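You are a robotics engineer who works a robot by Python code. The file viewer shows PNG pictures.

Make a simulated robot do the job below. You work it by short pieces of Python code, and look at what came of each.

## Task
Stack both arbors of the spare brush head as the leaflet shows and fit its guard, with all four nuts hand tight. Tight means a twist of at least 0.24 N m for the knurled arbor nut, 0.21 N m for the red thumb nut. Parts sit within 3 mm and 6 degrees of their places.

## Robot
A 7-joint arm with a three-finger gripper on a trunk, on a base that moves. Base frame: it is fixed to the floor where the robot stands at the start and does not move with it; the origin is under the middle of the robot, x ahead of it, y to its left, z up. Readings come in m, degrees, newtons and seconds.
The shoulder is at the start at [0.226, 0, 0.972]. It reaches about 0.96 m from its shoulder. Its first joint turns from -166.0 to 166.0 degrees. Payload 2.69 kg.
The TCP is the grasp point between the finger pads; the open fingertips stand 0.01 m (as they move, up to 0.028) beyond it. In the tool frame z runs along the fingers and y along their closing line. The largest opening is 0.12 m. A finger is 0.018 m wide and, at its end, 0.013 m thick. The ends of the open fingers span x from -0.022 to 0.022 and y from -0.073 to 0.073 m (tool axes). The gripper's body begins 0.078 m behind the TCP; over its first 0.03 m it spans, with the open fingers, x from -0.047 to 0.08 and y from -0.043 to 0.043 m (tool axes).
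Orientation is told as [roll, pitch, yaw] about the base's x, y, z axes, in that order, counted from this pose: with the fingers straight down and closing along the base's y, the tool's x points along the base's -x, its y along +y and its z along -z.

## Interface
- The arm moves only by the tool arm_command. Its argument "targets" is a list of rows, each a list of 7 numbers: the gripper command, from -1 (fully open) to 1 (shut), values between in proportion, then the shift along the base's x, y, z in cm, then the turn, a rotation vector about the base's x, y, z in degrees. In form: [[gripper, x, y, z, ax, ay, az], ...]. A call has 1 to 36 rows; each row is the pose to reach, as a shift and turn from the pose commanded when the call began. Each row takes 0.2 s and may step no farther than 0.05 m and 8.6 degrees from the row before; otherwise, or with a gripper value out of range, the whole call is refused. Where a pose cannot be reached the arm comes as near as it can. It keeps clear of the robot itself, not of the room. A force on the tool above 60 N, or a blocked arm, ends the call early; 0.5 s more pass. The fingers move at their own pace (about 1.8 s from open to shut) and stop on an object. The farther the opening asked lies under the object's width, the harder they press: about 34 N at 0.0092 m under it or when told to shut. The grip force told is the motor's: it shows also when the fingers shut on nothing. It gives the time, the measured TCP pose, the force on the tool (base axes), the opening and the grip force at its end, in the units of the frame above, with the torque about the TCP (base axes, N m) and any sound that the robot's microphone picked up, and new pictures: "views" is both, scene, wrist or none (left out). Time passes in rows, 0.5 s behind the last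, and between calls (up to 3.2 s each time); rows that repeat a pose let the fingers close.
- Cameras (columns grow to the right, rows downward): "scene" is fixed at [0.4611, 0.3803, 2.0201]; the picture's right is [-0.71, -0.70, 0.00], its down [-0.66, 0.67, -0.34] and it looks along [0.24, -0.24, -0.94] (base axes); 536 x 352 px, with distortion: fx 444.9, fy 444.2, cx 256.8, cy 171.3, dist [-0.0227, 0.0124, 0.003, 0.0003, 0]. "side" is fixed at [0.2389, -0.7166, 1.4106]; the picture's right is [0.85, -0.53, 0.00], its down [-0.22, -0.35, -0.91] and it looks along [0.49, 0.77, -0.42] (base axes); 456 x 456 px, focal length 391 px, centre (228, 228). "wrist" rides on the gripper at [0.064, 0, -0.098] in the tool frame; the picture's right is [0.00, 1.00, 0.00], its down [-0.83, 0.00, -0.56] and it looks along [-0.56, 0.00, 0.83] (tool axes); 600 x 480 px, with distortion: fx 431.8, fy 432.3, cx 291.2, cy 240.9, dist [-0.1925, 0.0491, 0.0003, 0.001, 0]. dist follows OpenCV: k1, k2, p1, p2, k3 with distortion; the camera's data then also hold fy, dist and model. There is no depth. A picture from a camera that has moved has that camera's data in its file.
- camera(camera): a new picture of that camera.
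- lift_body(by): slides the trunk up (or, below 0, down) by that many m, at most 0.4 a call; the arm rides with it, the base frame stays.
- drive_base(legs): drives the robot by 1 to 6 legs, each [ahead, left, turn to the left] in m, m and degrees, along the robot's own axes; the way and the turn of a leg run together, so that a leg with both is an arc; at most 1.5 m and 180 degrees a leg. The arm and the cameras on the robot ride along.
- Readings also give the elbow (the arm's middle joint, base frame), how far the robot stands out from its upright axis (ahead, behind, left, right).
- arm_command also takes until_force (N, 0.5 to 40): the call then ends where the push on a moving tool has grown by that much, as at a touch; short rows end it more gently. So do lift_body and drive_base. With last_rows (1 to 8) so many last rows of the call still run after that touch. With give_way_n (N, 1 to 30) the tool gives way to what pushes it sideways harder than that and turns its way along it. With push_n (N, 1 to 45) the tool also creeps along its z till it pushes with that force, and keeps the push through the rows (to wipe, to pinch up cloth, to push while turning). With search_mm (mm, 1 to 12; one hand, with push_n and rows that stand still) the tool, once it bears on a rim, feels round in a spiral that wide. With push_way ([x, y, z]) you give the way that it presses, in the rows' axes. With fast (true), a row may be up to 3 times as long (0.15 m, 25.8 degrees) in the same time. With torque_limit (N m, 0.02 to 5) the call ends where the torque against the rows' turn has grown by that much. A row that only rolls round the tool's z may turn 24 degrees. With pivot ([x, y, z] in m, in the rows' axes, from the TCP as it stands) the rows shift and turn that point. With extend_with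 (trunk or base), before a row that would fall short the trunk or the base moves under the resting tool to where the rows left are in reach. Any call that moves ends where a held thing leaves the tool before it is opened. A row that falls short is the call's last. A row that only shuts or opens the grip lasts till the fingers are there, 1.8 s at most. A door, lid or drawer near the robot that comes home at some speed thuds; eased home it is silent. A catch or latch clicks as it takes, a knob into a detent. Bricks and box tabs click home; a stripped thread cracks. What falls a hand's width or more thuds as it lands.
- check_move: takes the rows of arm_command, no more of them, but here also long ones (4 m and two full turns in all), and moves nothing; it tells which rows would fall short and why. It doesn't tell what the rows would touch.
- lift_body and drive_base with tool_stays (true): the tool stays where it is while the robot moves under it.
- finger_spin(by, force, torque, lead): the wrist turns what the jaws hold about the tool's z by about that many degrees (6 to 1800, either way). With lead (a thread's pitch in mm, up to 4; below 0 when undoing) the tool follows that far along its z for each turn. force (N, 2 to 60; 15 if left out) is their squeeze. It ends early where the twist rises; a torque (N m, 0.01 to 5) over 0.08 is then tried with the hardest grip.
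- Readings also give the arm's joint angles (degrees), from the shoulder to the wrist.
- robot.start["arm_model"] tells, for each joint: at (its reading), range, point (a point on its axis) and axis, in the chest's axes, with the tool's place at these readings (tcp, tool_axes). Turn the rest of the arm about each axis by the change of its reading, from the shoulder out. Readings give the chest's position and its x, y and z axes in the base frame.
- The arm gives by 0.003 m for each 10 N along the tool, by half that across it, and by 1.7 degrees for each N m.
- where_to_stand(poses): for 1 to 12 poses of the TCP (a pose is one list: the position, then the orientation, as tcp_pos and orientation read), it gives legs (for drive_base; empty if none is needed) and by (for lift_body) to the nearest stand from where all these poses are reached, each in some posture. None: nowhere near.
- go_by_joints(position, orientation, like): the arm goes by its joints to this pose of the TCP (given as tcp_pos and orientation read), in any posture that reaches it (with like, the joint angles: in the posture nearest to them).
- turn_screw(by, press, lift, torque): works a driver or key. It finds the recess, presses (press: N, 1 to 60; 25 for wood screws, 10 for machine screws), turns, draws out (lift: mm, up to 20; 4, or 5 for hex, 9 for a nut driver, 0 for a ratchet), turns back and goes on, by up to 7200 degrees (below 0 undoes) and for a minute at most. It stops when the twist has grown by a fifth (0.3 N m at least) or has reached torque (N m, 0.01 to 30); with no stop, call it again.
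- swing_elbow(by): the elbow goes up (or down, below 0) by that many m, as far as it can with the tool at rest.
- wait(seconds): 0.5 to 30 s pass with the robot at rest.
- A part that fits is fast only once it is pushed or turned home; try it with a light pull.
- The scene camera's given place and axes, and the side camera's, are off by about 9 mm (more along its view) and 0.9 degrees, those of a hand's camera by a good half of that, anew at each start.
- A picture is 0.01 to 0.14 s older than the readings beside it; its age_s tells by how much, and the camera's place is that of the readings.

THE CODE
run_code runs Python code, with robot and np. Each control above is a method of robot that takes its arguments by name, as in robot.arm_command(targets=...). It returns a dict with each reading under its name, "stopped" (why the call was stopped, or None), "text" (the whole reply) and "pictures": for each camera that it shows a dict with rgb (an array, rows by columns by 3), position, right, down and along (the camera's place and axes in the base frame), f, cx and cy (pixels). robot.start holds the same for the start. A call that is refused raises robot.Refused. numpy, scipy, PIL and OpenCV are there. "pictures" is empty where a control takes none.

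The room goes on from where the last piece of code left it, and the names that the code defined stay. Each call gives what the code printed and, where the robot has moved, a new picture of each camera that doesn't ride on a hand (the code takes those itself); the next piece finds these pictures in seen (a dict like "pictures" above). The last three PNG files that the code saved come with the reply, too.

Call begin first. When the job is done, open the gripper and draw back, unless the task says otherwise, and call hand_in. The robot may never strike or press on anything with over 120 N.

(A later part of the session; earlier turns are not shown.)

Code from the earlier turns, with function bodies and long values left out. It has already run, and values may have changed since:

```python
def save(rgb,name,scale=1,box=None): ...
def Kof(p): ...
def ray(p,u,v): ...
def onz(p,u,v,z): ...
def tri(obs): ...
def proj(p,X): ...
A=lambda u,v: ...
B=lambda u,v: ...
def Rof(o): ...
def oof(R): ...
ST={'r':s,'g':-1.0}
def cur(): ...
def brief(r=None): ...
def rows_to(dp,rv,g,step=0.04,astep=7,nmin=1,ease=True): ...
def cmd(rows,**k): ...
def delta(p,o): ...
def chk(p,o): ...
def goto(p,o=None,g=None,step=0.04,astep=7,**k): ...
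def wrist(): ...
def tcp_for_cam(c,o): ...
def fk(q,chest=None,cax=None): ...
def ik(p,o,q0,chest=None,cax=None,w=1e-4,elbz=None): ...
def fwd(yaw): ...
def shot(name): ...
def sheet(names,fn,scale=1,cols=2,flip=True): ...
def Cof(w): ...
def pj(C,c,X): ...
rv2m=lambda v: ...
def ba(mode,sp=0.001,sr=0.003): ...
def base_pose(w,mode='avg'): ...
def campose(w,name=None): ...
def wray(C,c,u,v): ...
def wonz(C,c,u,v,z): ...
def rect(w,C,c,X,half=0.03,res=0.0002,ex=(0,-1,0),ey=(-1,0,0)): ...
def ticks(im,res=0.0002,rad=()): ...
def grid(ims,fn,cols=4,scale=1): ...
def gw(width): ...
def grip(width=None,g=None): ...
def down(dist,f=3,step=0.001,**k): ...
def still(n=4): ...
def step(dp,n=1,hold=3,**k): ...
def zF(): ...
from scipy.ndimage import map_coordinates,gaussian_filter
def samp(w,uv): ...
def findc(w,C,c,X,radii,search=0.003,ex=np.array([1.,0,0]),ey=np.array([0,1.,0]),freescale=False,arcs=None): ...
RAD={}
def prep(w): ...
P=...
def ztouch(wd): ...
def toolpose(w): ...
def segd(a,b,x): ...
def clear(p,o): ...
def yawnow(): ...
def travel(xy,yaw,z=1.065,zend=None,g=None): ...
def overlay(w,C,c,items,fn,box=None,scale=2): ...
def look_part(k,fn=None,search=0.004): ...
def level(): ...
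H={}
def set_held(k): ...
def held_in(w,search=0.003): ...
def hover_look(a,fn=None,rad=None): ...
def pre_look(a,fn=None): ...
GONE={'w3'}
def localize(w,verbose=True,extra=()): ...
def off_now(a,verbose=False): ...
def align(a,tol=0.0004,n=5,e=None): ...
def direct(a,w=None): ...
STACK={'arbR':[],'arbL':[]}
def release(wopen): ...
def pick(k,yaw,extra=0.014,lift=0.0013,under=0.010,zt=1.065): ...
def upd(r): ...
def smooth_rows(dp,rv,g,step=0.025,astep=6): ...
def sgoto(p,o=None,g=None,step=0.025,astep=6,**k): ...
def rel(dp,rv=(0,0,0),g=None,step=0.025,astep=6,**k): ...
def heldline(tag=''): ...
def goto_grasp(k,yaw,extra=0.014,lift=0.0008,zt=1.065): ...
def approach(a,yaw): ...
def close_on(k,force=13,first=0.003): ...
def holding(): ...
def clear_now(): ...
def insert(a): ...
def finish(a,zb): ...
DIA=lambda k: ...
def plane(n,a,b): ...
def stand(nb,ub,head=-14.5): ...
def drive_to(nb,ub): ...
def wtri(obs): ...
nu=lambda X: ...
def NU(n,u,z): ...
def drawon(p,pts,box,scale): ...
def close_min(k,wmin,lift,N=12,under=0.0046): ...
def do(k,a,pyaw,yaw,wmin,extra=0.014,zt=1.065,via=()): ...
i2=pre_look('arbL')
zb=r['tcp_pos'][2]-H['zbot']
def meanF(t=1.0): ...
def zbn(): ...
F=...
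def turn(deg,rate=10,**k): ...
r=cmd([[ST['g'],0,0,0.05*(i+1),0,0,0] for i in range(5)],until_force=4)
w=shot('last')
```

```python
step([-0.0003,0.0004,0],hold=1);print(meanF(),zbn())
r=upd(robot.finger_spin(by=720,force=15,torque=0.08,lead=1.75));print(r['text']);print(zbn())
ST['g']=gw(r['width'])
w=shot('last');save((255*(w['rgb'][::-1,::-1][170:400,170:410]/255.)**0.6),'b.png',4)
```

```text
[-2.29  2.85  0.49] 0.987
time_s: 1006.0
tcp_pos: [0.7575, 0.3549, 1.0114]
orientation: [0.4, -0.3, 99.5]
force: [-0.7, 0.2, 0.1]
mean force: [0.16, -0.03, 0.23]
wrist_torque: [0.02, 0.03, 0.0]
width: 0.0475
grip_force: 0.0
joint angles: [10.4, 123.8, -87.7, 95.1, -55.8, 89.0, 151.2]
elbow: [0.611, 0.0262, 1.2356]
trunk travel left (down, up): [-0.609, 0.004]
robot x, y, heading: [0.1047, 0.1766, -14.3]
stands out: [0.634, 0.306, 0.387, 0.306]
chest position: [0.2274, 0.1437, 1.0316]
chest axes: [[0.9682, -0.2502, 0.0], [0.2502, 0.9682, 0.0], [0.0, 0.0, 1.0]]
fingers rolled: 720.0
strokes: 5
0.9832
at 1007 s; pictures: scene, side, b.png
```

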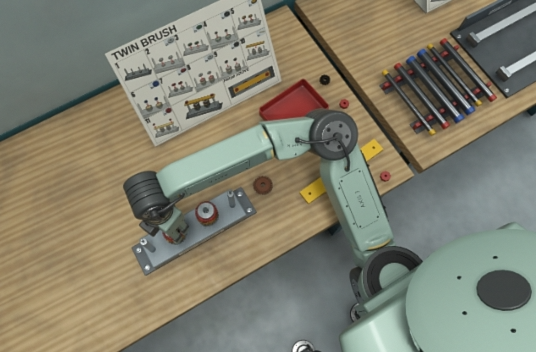

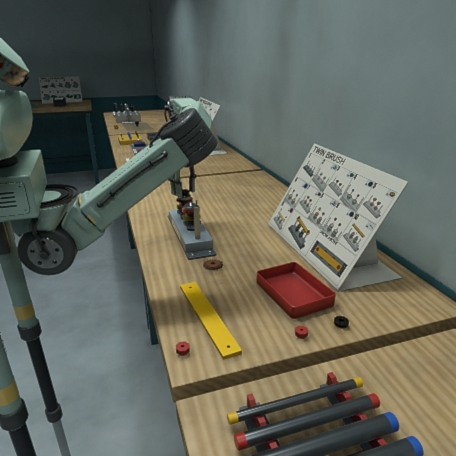

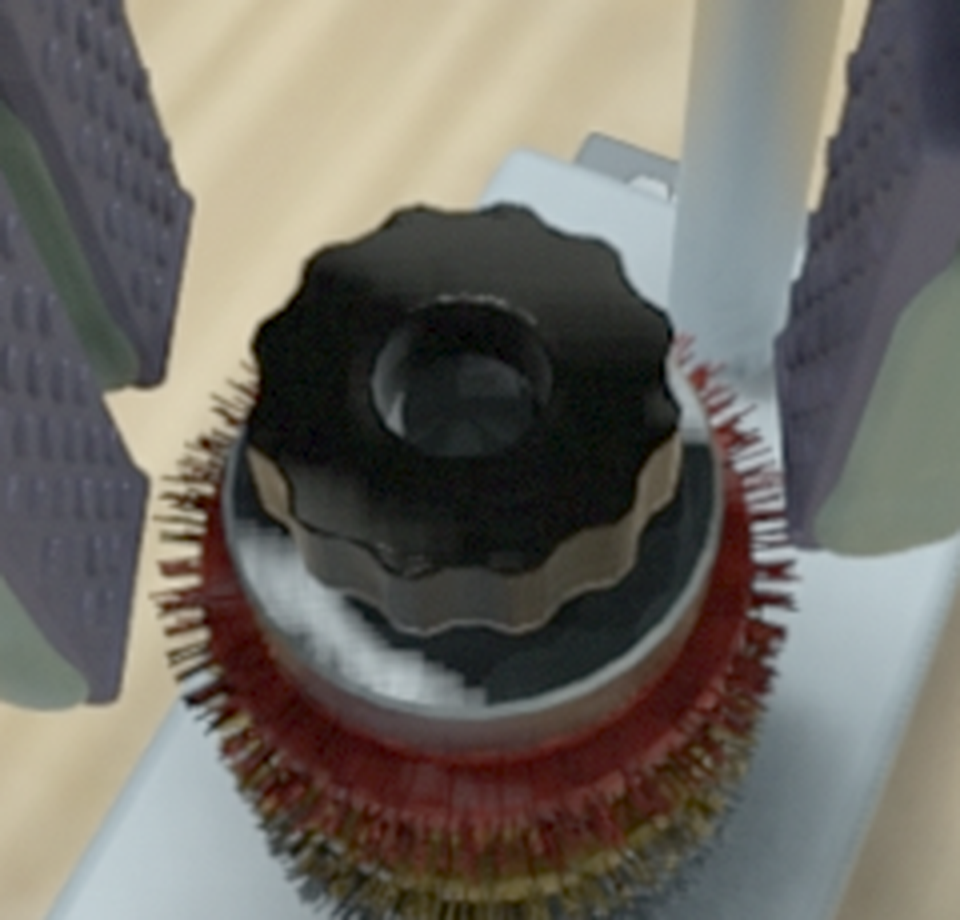

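```python
r=upd(robot.finger_spin(by=900,force=15,torque=0.35,lead=1.75));print(r['text']);print(zbn())
ST['g']=gw(r['width'])
w=shot('last');save((255*(w['rgb'][::-1,::-1][170:400,170:410]/255.)**0.6),'b.png',4)
```

```text
time_s: 1059.9
tcp_pos: [0.7571, 0.3556, 1.0089]
orientation: [-0.3, -0.7, 122.3]
force: [0.5, -0.4, 1.0]
mean force: [-0.11, 0.15, 0.2]
wrist_torque: [0.01, -0.01, -0.01]
width: 0.0467
grip_force: 0.2
joint angles: [10.7, 122.1, -86.3, 95.7, -57.3, 89.5, 129.3]
elbow: [0.6156, 0.0225, 1.2219]
trunk travel left (down, up): [-0.608, 0.005]
robot x, y, heading: [0.1047, 0.1766, -14.3]
stands out: [0.656, 0.306, 0.386, 0.306]
chest position: [0.2274, 0.1437, 1.0316]
chest axes: [[0.9682, -0.2502, 0.0], [0.2502, 0.9682, 0.0], [0.0, 0.0, 1.0]]
fingers rolled: 500.0
strokes: 6
stopped: it turns too hard, or the strokes slip, at about 0.33 N m
0.9807
at 1060 s; pictures: scene, side, b.png
```

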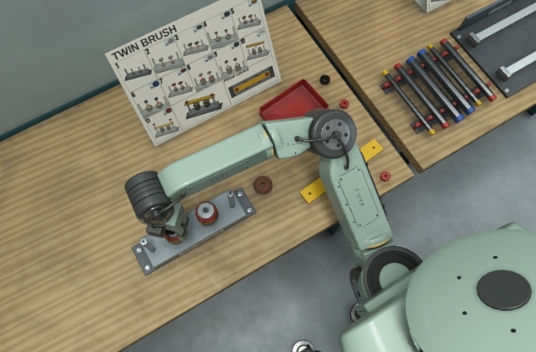

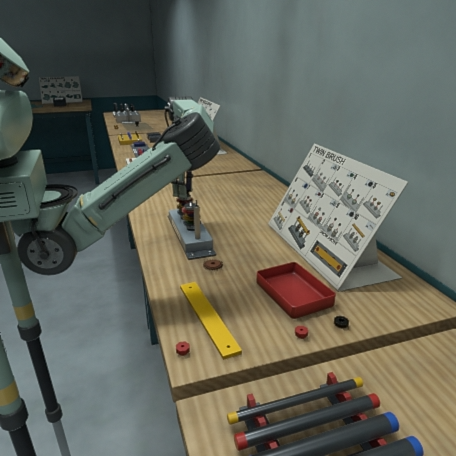

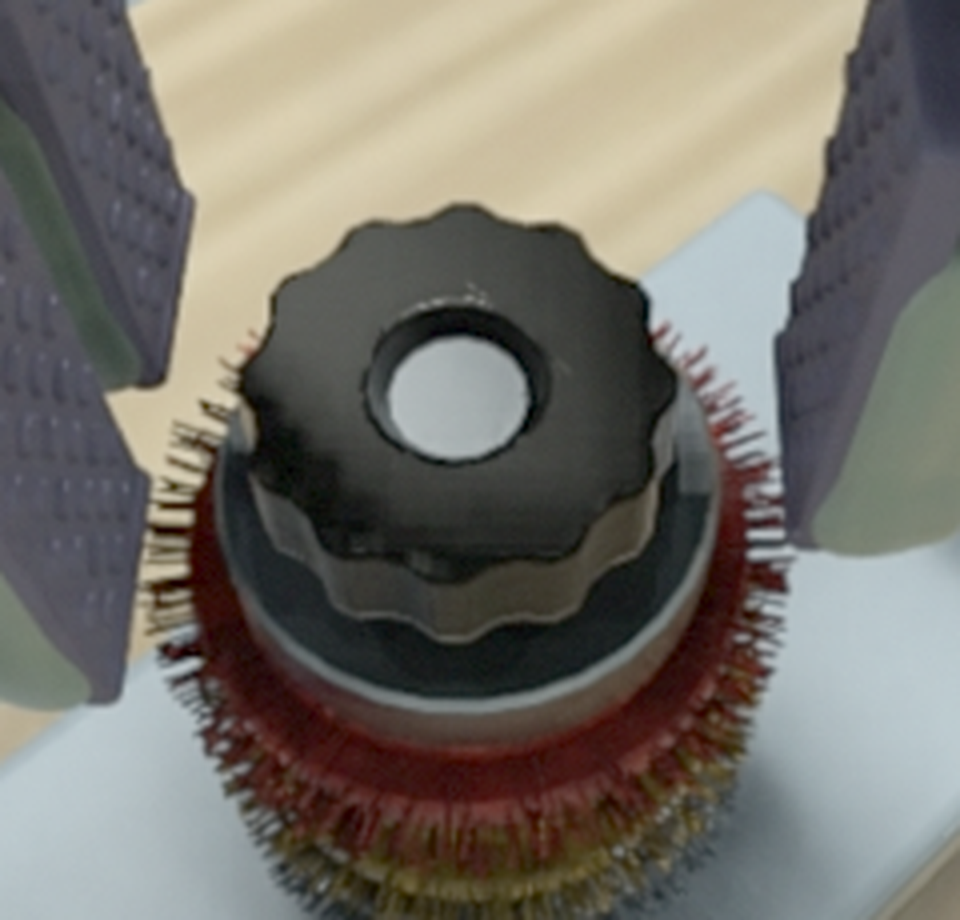

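```python
def tz(n=4):
    v=[]
    for i in range(n): v.append(upd(robot.wait(seconds=0.5))['wrist_torque'][2])
    return float(np.mean(v))
def proof(target,maxdeg=14,inc=1.0,wopen=0.043):
    t0=tz();grip(g=1.0);still(1);print('grip',ST['r']['width'],ST['r']['grip_force'],'F',ST['r']['force'],'tz open',round(t0,3),'closed',round(tz(),3),'yaw',yawnow())
    tot=0;best=0
    while tot<maxdeg:
        r=cmd([[1,0,0,0,0,0,-inc/2],[1,0,0,0,0,0,-inc],[1,0,0,0,0,0,-inc]]);tot+=inc
        t=0.5*(r['wrist_torque'][2]+tz(2))-t0;best=max(best,t)
        print(' ',tot,'yaw',yawnow(),'twist',round(t,3),'w',ST['r']['width'],'F',ST['r']['force'])
        if t>=target: break
    print('held twist',round(tz(4)-t0,3))
    grip(wopen);return best
rel([0,0,0],level()+np.array([0,0,15.]))
w=shot('last');b0=w['rgb'][::-1,::-1][170:400,170:410];print(yawnow())
proof(0.31)
w=shot('last');b1=w['rgb'][::-1,::-1][170:400,170:410];print(yawnow())
grid([(255*(b/255.)**0.6).astype(np.uint8) for b in(b0,b1)],'a.png',2,3)
```

```text
137.3
grip 0.0307 33.9 F [-1.2, 1.3, 0.2] tz open 0.0 closed 0.037 yaw 137.3
  1.0 yaw 136.3 twist 0.122 w 0.0307 F [-0.3, -1.2, 0.3]
  2.0 yaw 135.7 twist 0.27 w 0.0307 F [-0.6, 0.1, -0.6]
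  3.0 yaw 135.0 twist 0.305 w 0.0307 F [-2.2, -1.7, 1.1]
  4.0 yaw 133.9 twist 0.37 w 0.0307 F [2.4, -2.7, 0.4]
held twist 0.328
133.3
at 1077 s; pictures: scene, side, a.png
```

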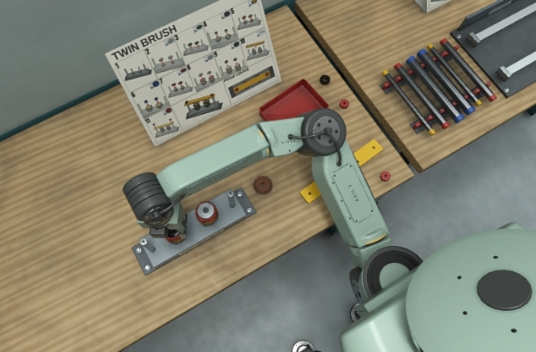

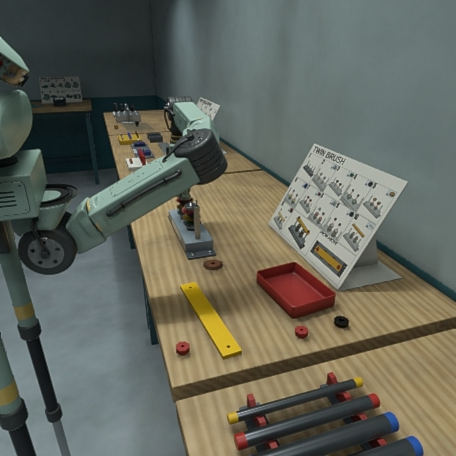

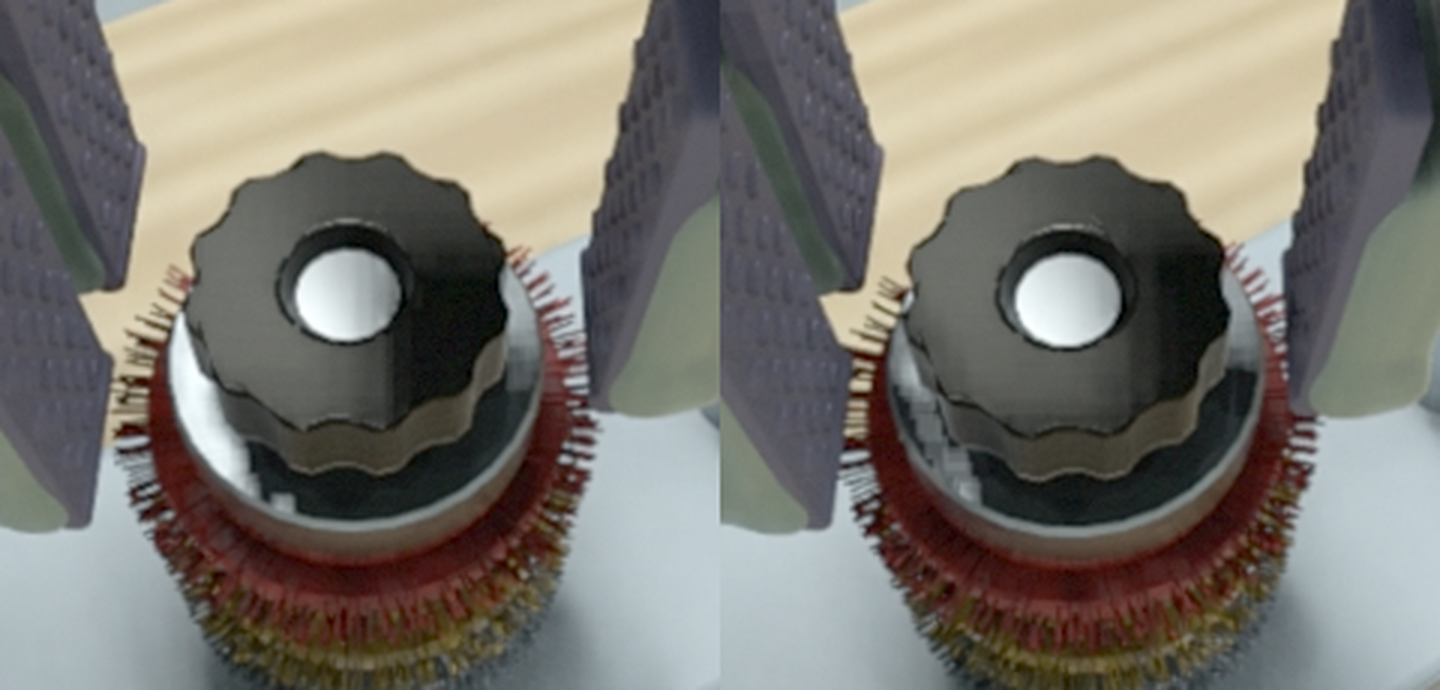

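```python
p,_=cur();sgoto([p[0],p[1],1.07]);GONE.add('arbL');STACK['arbL'].append('nutA')
sgoto(NU(0.74,0.22,1.07),[0,0,-150],g=gw(0.046))
print(clear([*P['nutB'][:2],0.889],[0,0,-104]))
P['nutB'][2]=0.877
sgoto([*P['nutB'][:2],1.02],[0,0,-104]);sgoto([*P['nutB'][:2],0.915],[0,0,-104]);brief()
w=shot('last');C,c=campose(w);R,t=toolpose(w)
f=findc(w,C,c,P['nutB'],[0.0068],0.003);print(f)
def lobes(w,X,r0,N):
    C,c=campose(w);R,t=toolpose(w);th=np.radians(np.arange(0,360,1.5));rr=np.linspace(r0-0.0012,r0+0.0012,13)
    Q=X+(rr[:,None,None]*(np.cos(th)[None,:,None]*R[:,1]+np.sin(th)[None,:,None]*-R[:,0]))
    v=samp(w,pj(C,c,Q.reshape(-1,3)).reshape(13,-1,2)).mean(2).mean(0)
    m=(th>np.radians(15))&(th<np.radians(165));v=v[m]-gaussian_filter(v[m],10)
    z=(v*np.exp(1j*N*th[m])).sum();return np.degrees(np.angle(-z))/N
print('lobe angle from the closing axis',lobes(w,f[0],0.0155,12))
im=rect(w,C,c,f[0],0.022,0.00006,ex=-R[:,1],ey=R[:,0]);im=(255*(im/255.)**0.55).astype(np.uint8)
save(ticks(im,0.00006,f[2]),'a.png');save(w['rgb'][::-1,::-1],'b.png',1.5)
```

```text
(np.float64(0.335), array([ 61.,  96., -83.,  72., -87.,  98., -78.]), np.float64(0.0), array([ 0.451, -0.218,  1.072]))
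t 1088.9 tcp [0.8063, -0.2676, 0.9149] ori [0.2, 0.1, -103.8] F [0.3, 0.6, 0.6] T [0.03, -0.01, -0.02] w 0.0461 g 0.0 elb [0.4518, -0.216, 1.088] stop None
(array([ 0.80740398, -0.26803822,  0.877     ]), 0.6666666666666666, array([0.00679889]))
lobe angle from the closing axis -7.119977576499777
at 1089 s; pictures: scene, side, a.png, b.png
```

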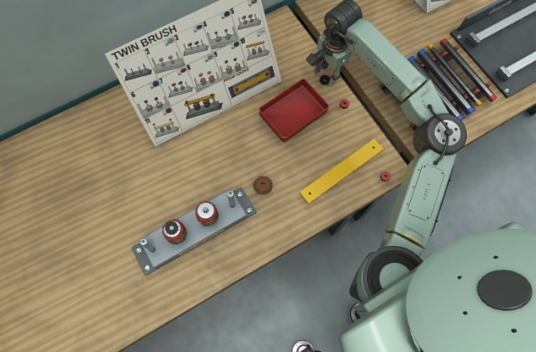

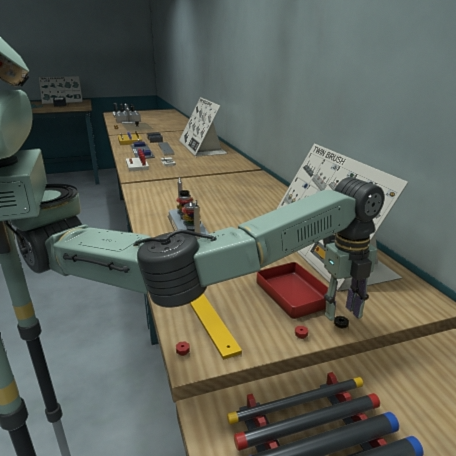

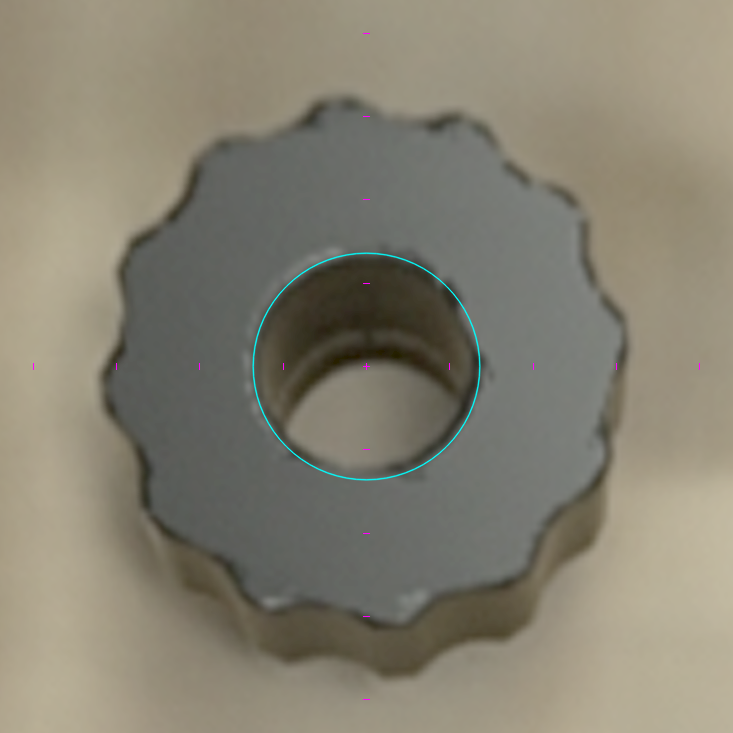

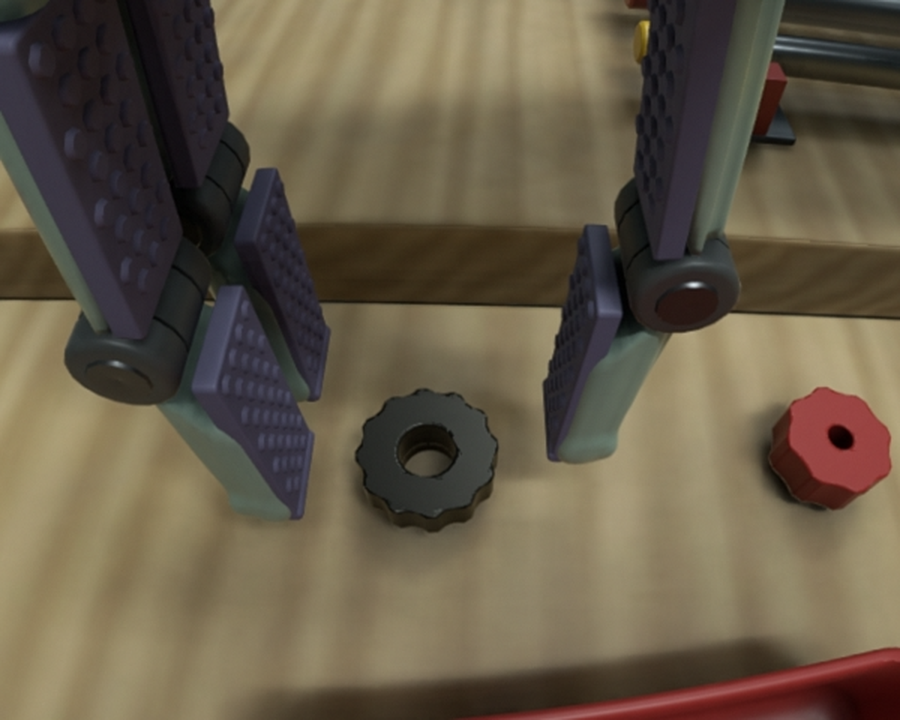

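```python
P['nutB'][:2]=[0.8068,-0.268]
goto_grasp('nutB',-113,lift=0.0035,zt=0.912)
i0=close_on('nutB',force=16,first=0.0062);holding()
rel([0,0,0.006]);i1=heldline('lifted');holding()
sgoto(NU(0.83,-0.05,0.96),[0,0,-100],step=0.015);holding()
sgoto(NU(0.74,0.22,0.96),[0,0,-20],step=0.02);holding()
approach('arbR',-5);i2=pre_look('arbR');save(i2,'a.png');print(ST['r']['joint angles'])
r=down(0.012,4,0.0006);print(r['stopped'],zbn());brief()
w=shot('last');save((255*(w['rgb'][::-1,::-1][170:400,170:410]/255.)**0.6),'b.png',4)
```

```text
nutB seen [ 0.8063 -0.2685  0.877 ] q 0.74 r [6.8] rel tool mm [  0.4   0.5 -33.5]
nutB seen [ 0.8062 -0.2682  0.877 ] q 0.75 r [6.8] rel tool mm [ -1.3   0.3 -25.5]
touch True (0.8881, np.float64(0.8882), [0.6, -0.7, 0.7])
nutB seen [ 0.8064 -0.2691  0.877 ] q 0.69 r [6.9] rel tool mm [  0.5  -0.4 -14.9]
first close 0.0309 18.1
zbot 0.0284
closed held [-0.09  0.14 14.92] 0.78 [6.84] w 0.0309 g 17.9 F [-0.8, 0.6, 0.3]
lifted held [-0.04  0.14 14.92] 0.82 [6.83] w 0.0309 g 18.2 F [-0.6, -0.4, -1.0]
clear (np.float64(0.154), array([  24.,  111.,  -73.,  108.,  -65.,   99., -101.]), np.float64(0.0), array([ 0.606, -0.063,  1.172]))
held [-0.3  0.3 14.9] q 0.93 [6.4] | tip vs map [0.7 0.1 0. ] q 0.78 [5.]
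 off [-0.98  0.27 -4.31]
 off [ 0.04 -0.61 -3.9 ]
by readings: tip - part bottom [ 0.  -0.6 -3.9]
[24.1, 113.6, -72.4, 105.7, -62.1, 99.3, -101.9]
stopped in row 15: the force on the tool changed by as much as was asked; the commanded pose now lies on the row's line, as far along as the tool got 0.988
t 1122.0 tcp [0.7325, 0.2688, 1.017] ori [-0.1, 0.1, -4.9] F [1.4, -0.6, 0.6] T [0.05, 0.01, 0.01] w 0.0309 g 17.7 elb [0.6017, -0.062, 1.1822] stop stopped in row 15: the force on the tool changed by as much as was asked; the commanded pose now lies on the row's line, as far along as the tool got
at 1122 s; pictures: scene, side, a.png, b.png
```

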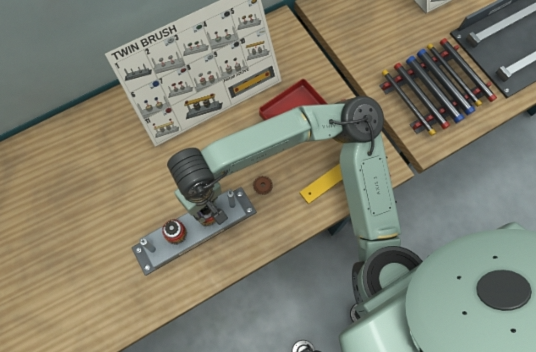

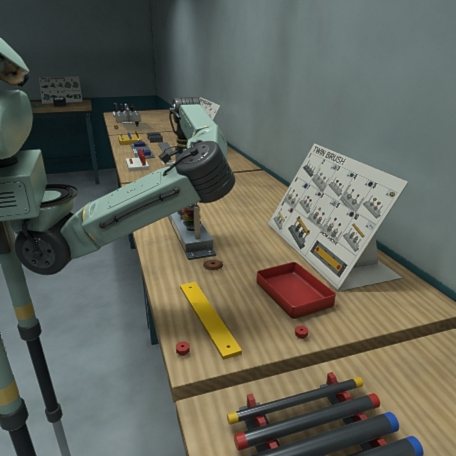

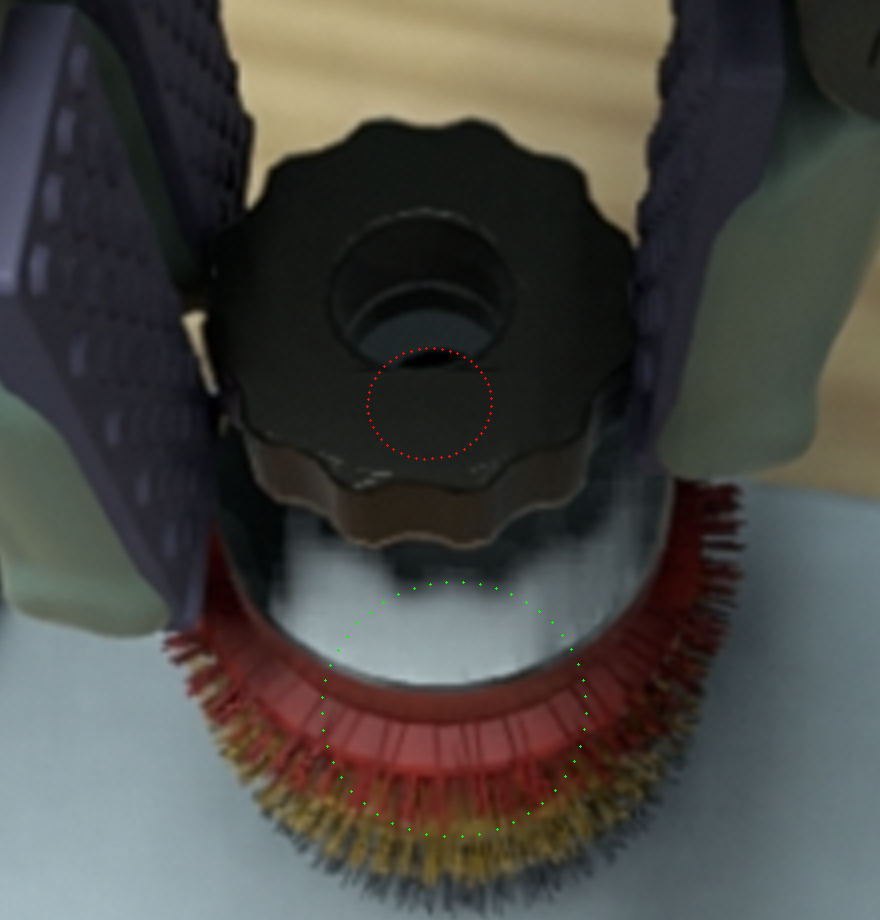

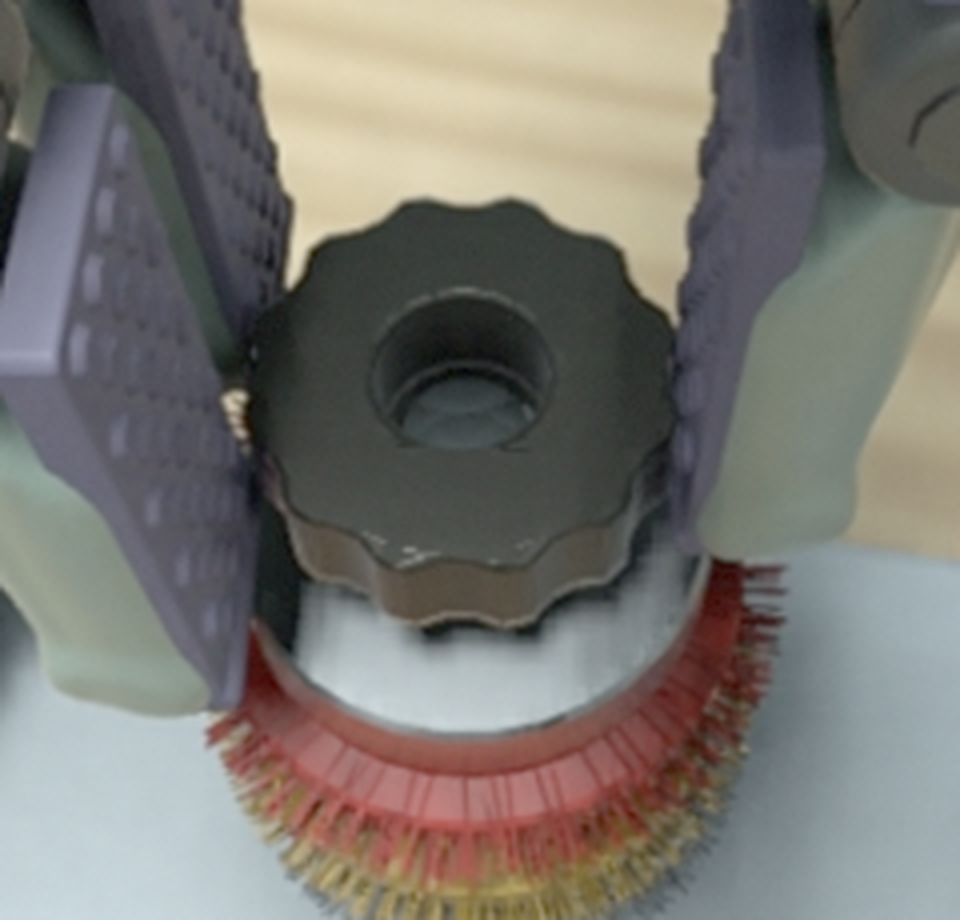

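```python
r=turn(60,6,push_n=4,torque_limit=0.2);brief();print(zbn())
assert r['stopped'] is None
r=turn(160,8,push_n=4,torque_limit=0.2);brief();print(zbn(),r['joint angles'])
step([0,0,0.0012],hold=2);print(meanF(),zbn())
r=cmd([[ST['g'],0,0,0.05*(i+1),0,0,0] for i in range(6)],until_force=4);print(r['stopped'],r['force'],zbn());print(meanF())
```

```text
t 1125.0 tcp [0.7325, 0.2693, 1.0165] ori [0.3, 0.2, -64.5] F [2.6, 1.7, 2.4] T [0.13, -0.1, -0.01] w 0.0309 g 17.7 elb [0.5726, -0.0586, 1.23] stop None
0.9877
t 1129.4 tcp [0.7337, 0.2683, 1.0146] ori [-0.3, 0.3, 135.4] F [4.0, -0.1, 3.1] T [0.02, -0.1, 0.06] w 0.0309 g 18.4 elb [0.5663, -0.0523, 1.2421] stop None
0.9863 [27.7, 125.0, -80.5, 107.0, -54.4, 87.7, 111.8]
[4.76 0.96 0.34] 0.9863
stopped in row 5: the force on the tool changed by as much as was asked; the commanded pose now lies on the row's line, as far along as the tool got [3.3, 2.6, -2.0] 0.9869
[ 3.37  2.5  -2.13]
at 1134 s; pictures: scene, side
```

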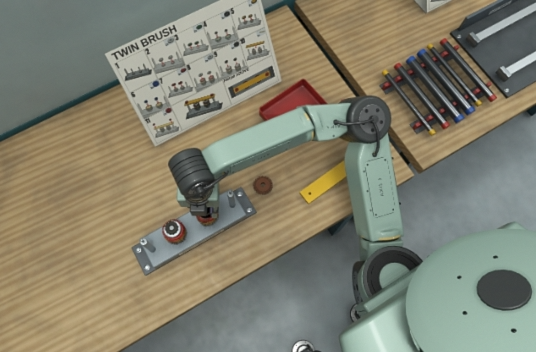

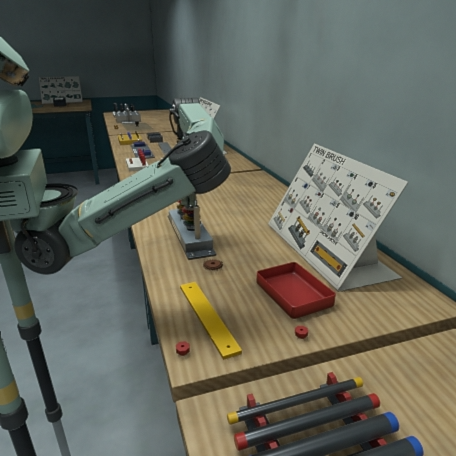

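```python
step([0.0006,0.0004,-0.0005],hold=1);print(meanF(),zbn())
def spin(by,torque,lead):
    r=upd(robot.finger_spin(by=by,force=15,torque=torque,lead=lead));ST['g']=gw(r['width'])
    print([l for l in r['text'].split('\n') if l.split(':')[0] in('fingers rolled','strokes','stopped','width','orientation','joint angles')],zbn());return r
def nutpic():
    w=shot('last');return (255*(w['rgb'][::-1,::-1][170:400,170:410]/255.)**0.6).astype(np.uint8)
r=spin(720,0.08,1.75);b0=nutpic()
assert r['stopped'] is None
r=spin(900,0.35,1.75);b1=nutpic();grid([b0,b1],'a.png',2,3)
```

```text
[4.53 1.68 0.76] 0.9863
['orientation: [-0.2, -0.2, 135.0]', 'width: 0.0473', 'joint angles: [27.6, 123.7, -80.2, 107.0, -55.0, 88.2, 112.4]', 'fingers rolled: 720.0', 'strokes: 5'] 0.9843
['orientation: [-0.1, 0.4, 129.5]', 'width: 0.0458', 'joint angles: [27.3, 123.6, -80.5, 107.4, -55.6, 88.2, 118.2]', 'fingers rolled: 541.0', 'strokes: 5', 'stopped: the twist at the wrist rose to the torque asked for'] 0.9807
at 1229 s; pictures: scene, side, a.png
```

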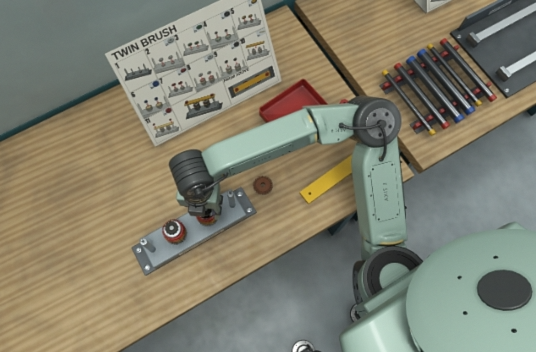

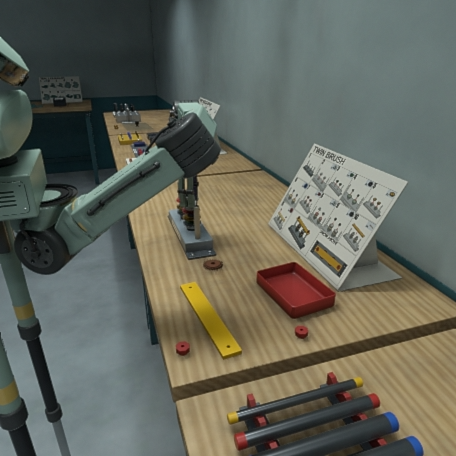

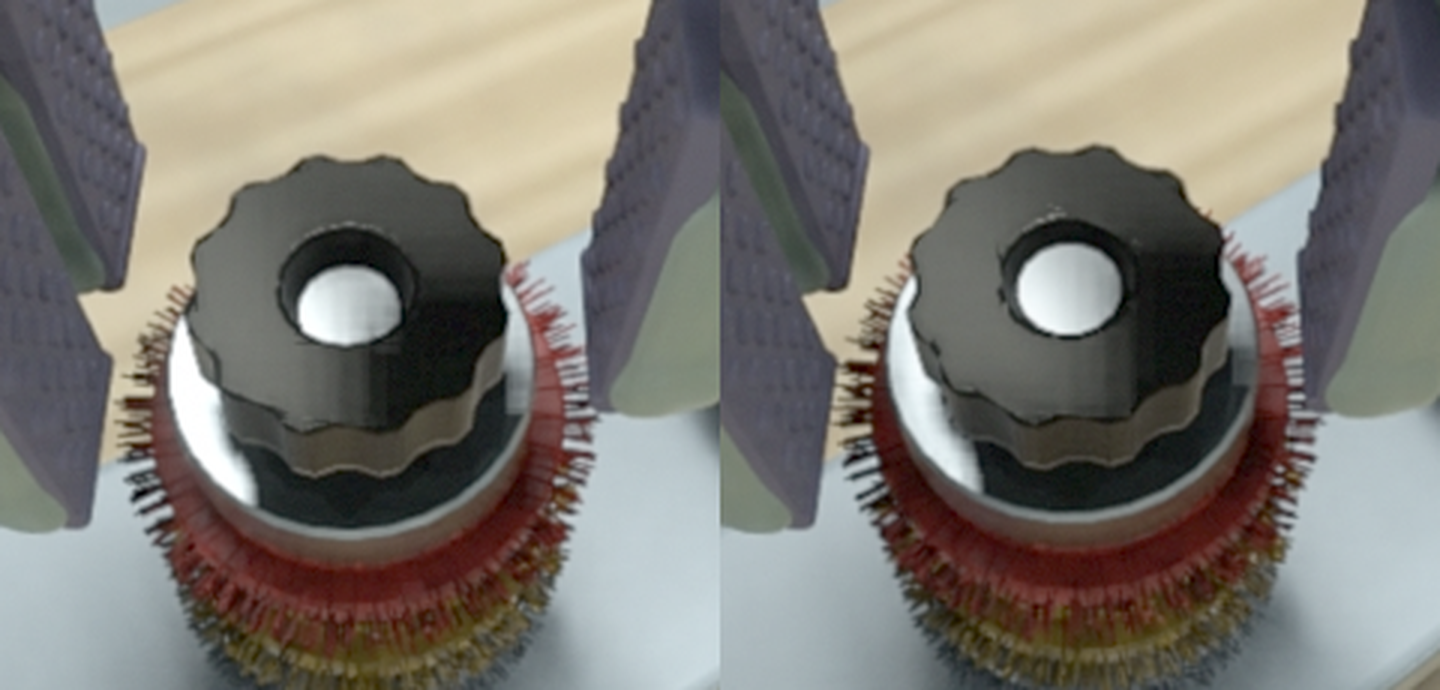

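```python
rel([0,0,0],level()+np.array([0,0,4.]))
proof(0.30)
p,_=cur();sgoto([p[0],p[1],1.07]);GONE.add('arbR');STACK['arbR'].append('nutB')
# side view: camera behind the head, looking toward the robot
o=[0,-40,165.3];cam=NU(0.84,0.488,1.02);pt=tcp_for_cam(cam,o);print(nu(pt))
o2=[0,-35,-104.7];
print(chk(NU(0.78,0.488,1.07),[0,0,165.3])['text'])
print(clear(pt,o))
```

```text
grip 0.0306 33.8 F [-0.3, 0.3, 0.6] tz open 0.007 closed 0.03 yaw 133.7
  1.0 yaw 132.7 twist 0.158 w 0.0306 F [0.6, 0.0, -0.1]
  2.0 yaw 132.2 twist 0.3 w 0.0306 F [1.2, 0.1, 0.2]
held twist 0.258
[0.728 0.488 0.986]
every row is in reach
(np.float64(0.112), array([  -0.,  111., -107.,   53.,  -30.,  114.,   58.]), np.float64(0.0), array([0.662, 0.068, 1.152]))
at 1242 s; pictures: scene, side
```

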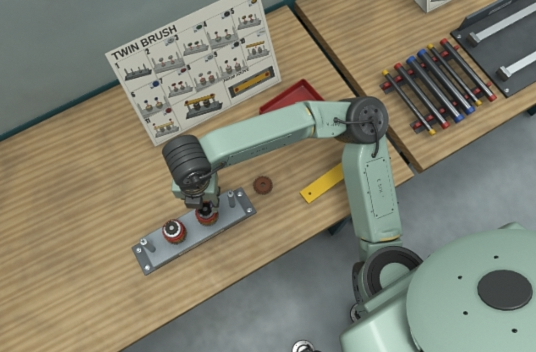

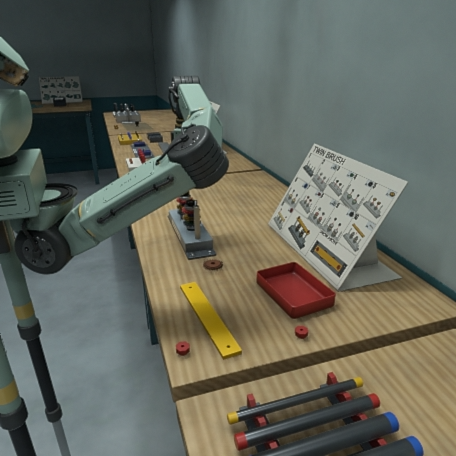

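```python
sgoto([*P['arbR'][:2],1.025],[0,0,133.7],g=gw(0.045))
def centre_on(X,rad,tol=0.0007,ax=np.array([0.0006,0.0001])):
    for i in range(3):
        w=shot('last');C,c=campose(w);R,t=toolpose(w);f=findc(w,C,c,X,rad,0.003)
        loc=R.T@(f[0]-t);e=R[:,:2]@(loc[:2]-ax);print(' centre',(loc*1000).round(1),round(f[1],2))
        if np.hypot(*e[:2])<tol or i==2: break
        step([e[0],e[1],0],hold=1)
centre_on(P['arbR'],[0.005]);p,_=cur();rel([0,0,1.0092-p[2]],step=0.005);centre_on(P['arbR'],[0.005])
b0=nutpic();y0=yawnow();proof(0.34);b1=nutpic();print(y0,yawnow());grid([b0,b1],'a.png',2,3)
p,_=cur();sgoto([p[0],p[1],1.07])
```

```text
centre [ 0.8 -0.3 34.3] 1.0
 centre [-0.5 -0.2 19.1] 1.0
 centre [ 0.8  0.8 17.6] 1.0
 centre [ 0.7 -0.2 17.8] 0.96
grip 0.031 34.2 F [0.5, 0.6, -0.7] tz open 0.005 closed -0.01 yaw 133.5
  1.0 yaw 132.7 twist 0.215 w 0.031 F [0.5, -0.7, -0.5]
  2.0 yaw 132.2 twist 0.292 w 0.0306 F [1.9, -2.2, 0.0]
  3.0 yaw 131.3 twist 0.352 w 0.0306 F [5.2, -0.1, -0.4]
held twist 0.315
133.5 131.3
at 1263 s; pictures: scene, side, a.png
```

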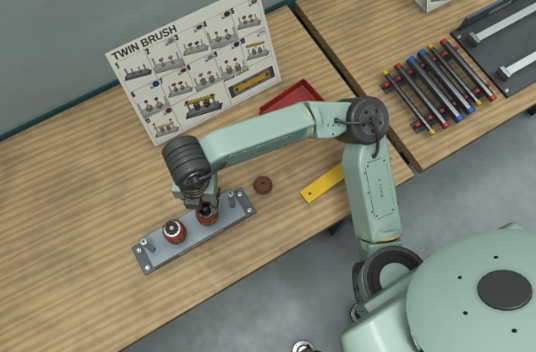

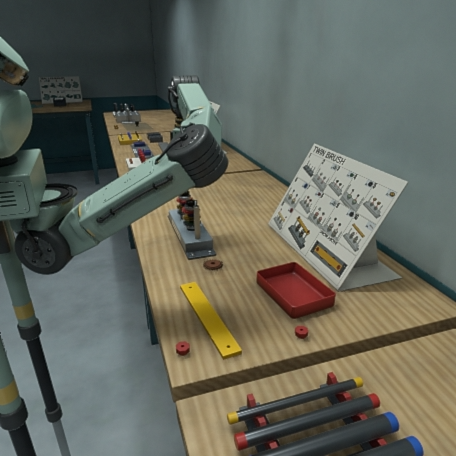

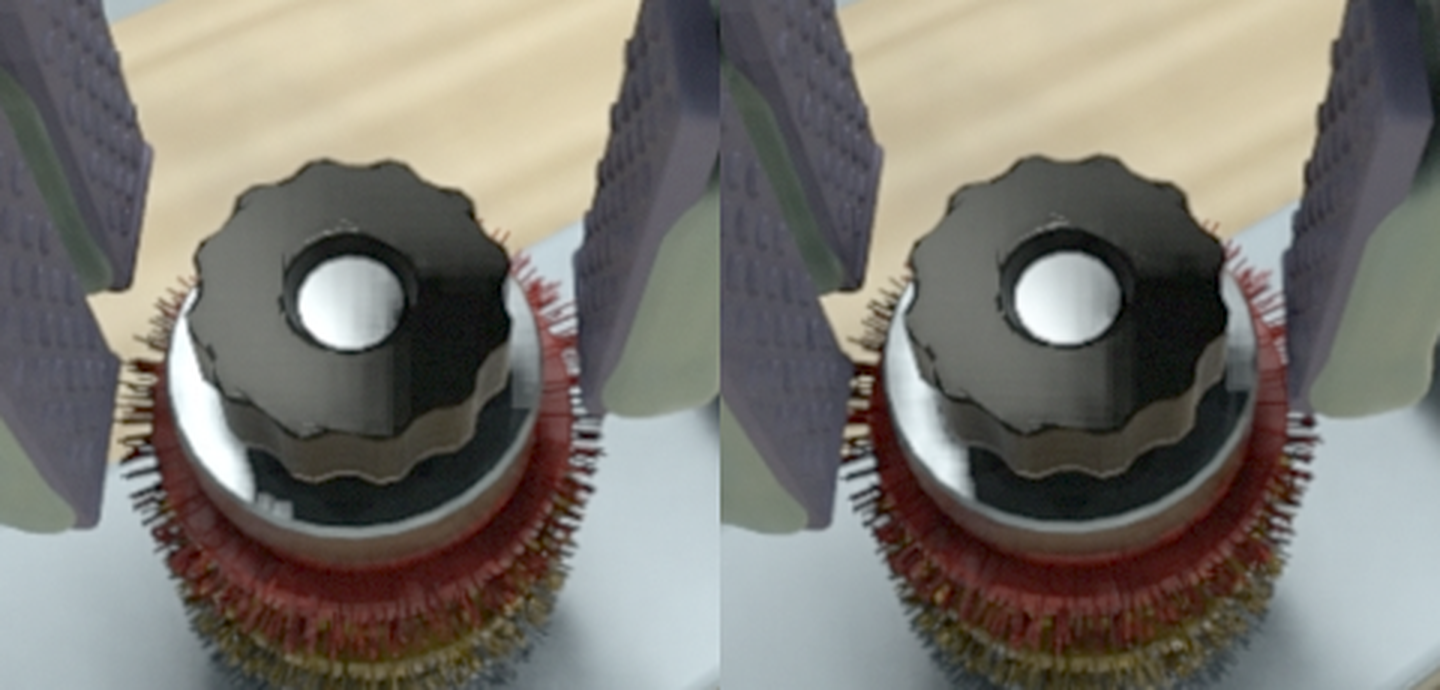

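```python
sgoto(NU(0.77,0.488,1.07),[0,0,165.3],g=-1)
o=[0,-30,165.3];pt=NU(0.755,0.488,0.975)
sgoto(NU(0.765,0.488,1.02),[0,-15,165.3]);sgoto(pt,o);brief();print(clear_now())
w=shot('stacks');save((255*(w['rgb'][::-1,::-1]/255.)**0.8),'a.png',2.4)
```

```text
t 1268.0 tcp [0.8526, 0.2823, 0.9751] ori [0.3, -29.9, 165.3] F [-0.6, -0.6, -0.1] T [0.0, 0.01, -0.02] w 0.1196 g 0.0 elb [0.6715, 0.0538, 1.1236] stop None
0.104
at 1269 s; pictures: scene, side, a.png
```

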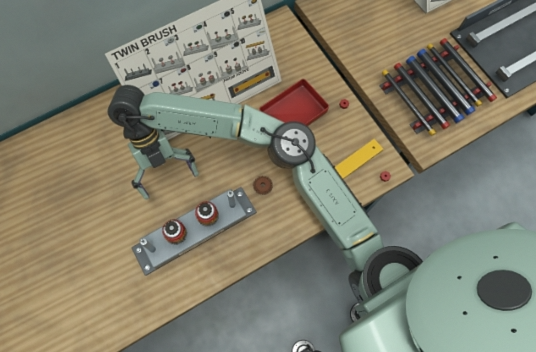

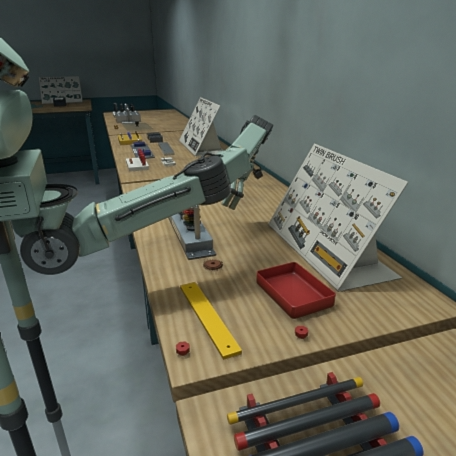

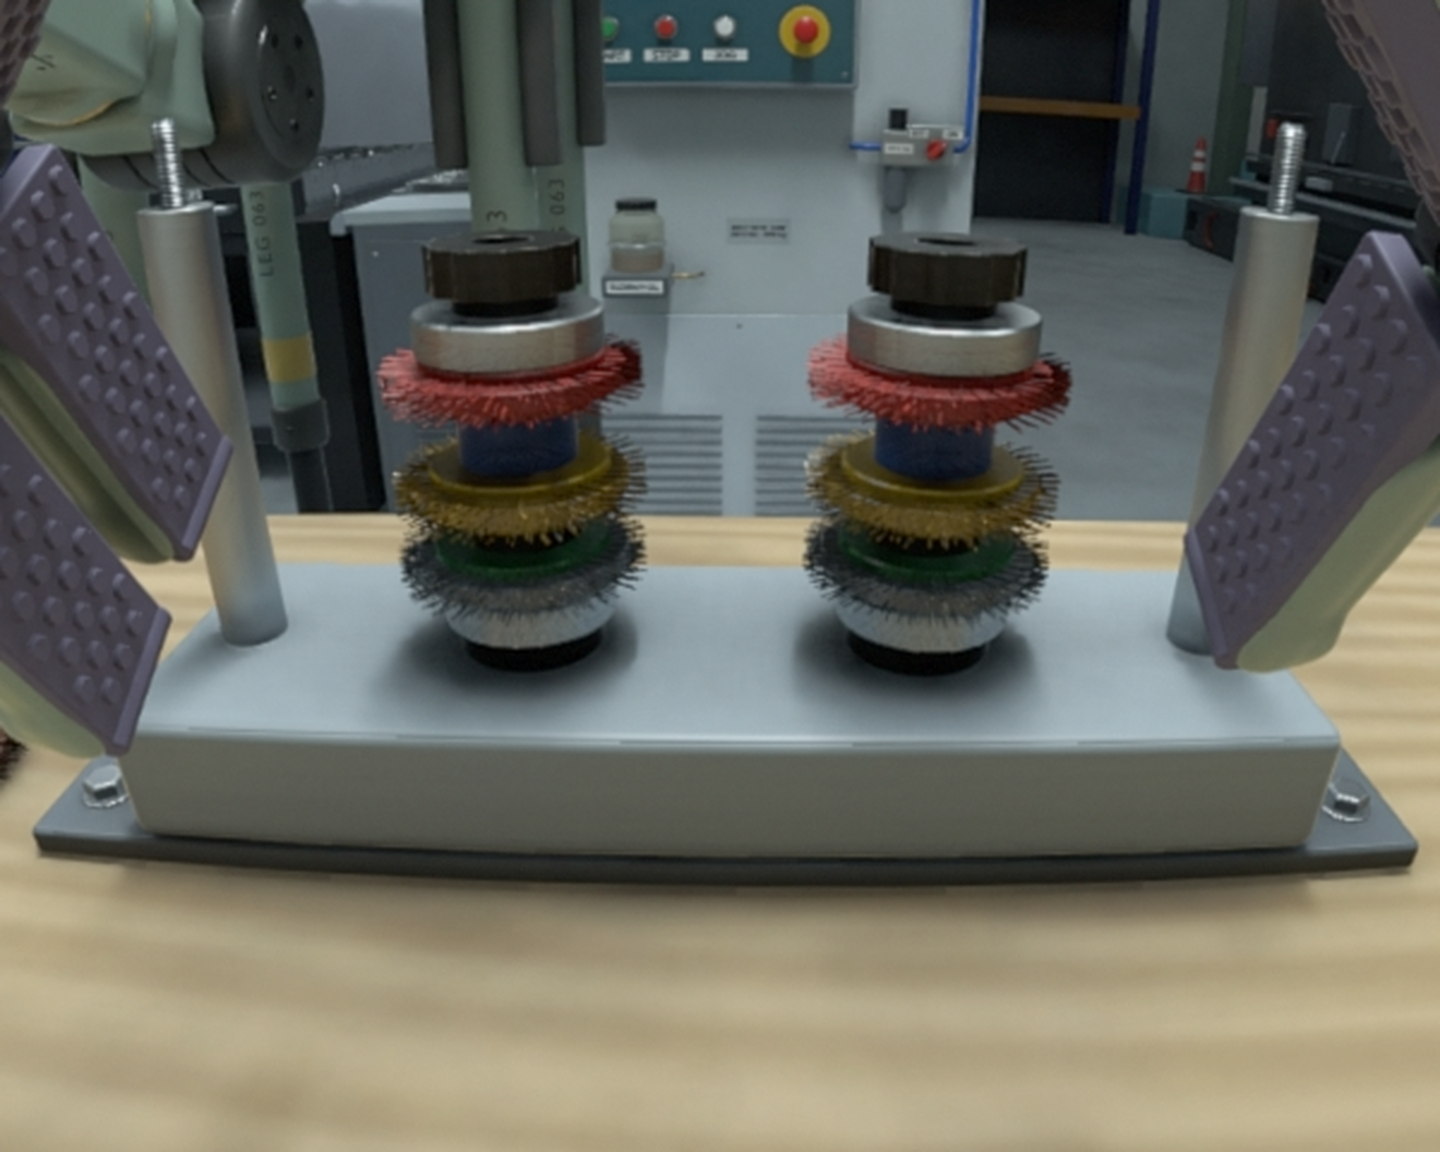

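```python
sgoto(NU(0.765,0.488,1.02),[0,-15,165.3]);sgoto(NU(0.77,0.46,1.07),[0,0,165.3],g=gw(0.054))
sgoto(NU(0.70,0.20,1.07),[0,0,-130])
GC=(P['gL']+P['gR'])/2;gd=P['gL']-P['gR'];gyaw=np.degrees(np.arctan2(gd[1],gd[0]))-180;print(GC,gyaw)
print(clear([*GC[:2],0.889],[0,0,gyaw]))
sgoto([*(GC[:2]-0.13*fwd(gyaw)[:2]),1.0],[0,0,gyaw]);w=shot('gv0');C,c=campose(w)
for k in('gL','gR'):
    f=findc(w,C,c,P[k],RAD[k],0.003);print(k,f and ((f[0]-P[k])*1000).round(2),f and (f[1],f[2]))
sgoto([*GC[:2],0.98],[0,0,gyaw]);sgoto([*GC[:2],0.912],[0,0,gyaw]);brief()
f,d=look_part('gR','a.png');print(d@fwd(gyaw),d@fwd(gyaw+90))
```

```text
[ 0.5794743  -0.08785838  0.87303729] -98.89402912047942
(np.float64(0.286), array([ 91.,  89., -73., 135., -78., 103., -50.]), np.float64(0.0), array([ 0.262, -0.237,  1.037]))
gL [0.19 0.24 0.  ] (1.0, array([0.00384771]))
gR [ 0.45 -0.19  0.  ] (0.9722222222222222, array([0.00369419]))
t 1280.6 tcp [0.5795, -0.089, 0.912] ori [0.0, 0.0, -99.0] F [-0.1, -0.6, -0.6] T [0.0, 0.01, 0.01] w 0.0537 g 0.0 elb [0.2489, -0.2292, 1.1071] stop None
gR seen [ 0.562  -0.2019  0.873 ] q 1.0 r [3.8] rel tool mm [ -18.4 -112.6  -39.9]
0.11412335582182062 -0.000813881376140404
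at 1281 s; pictures: scene, side, a.png
```

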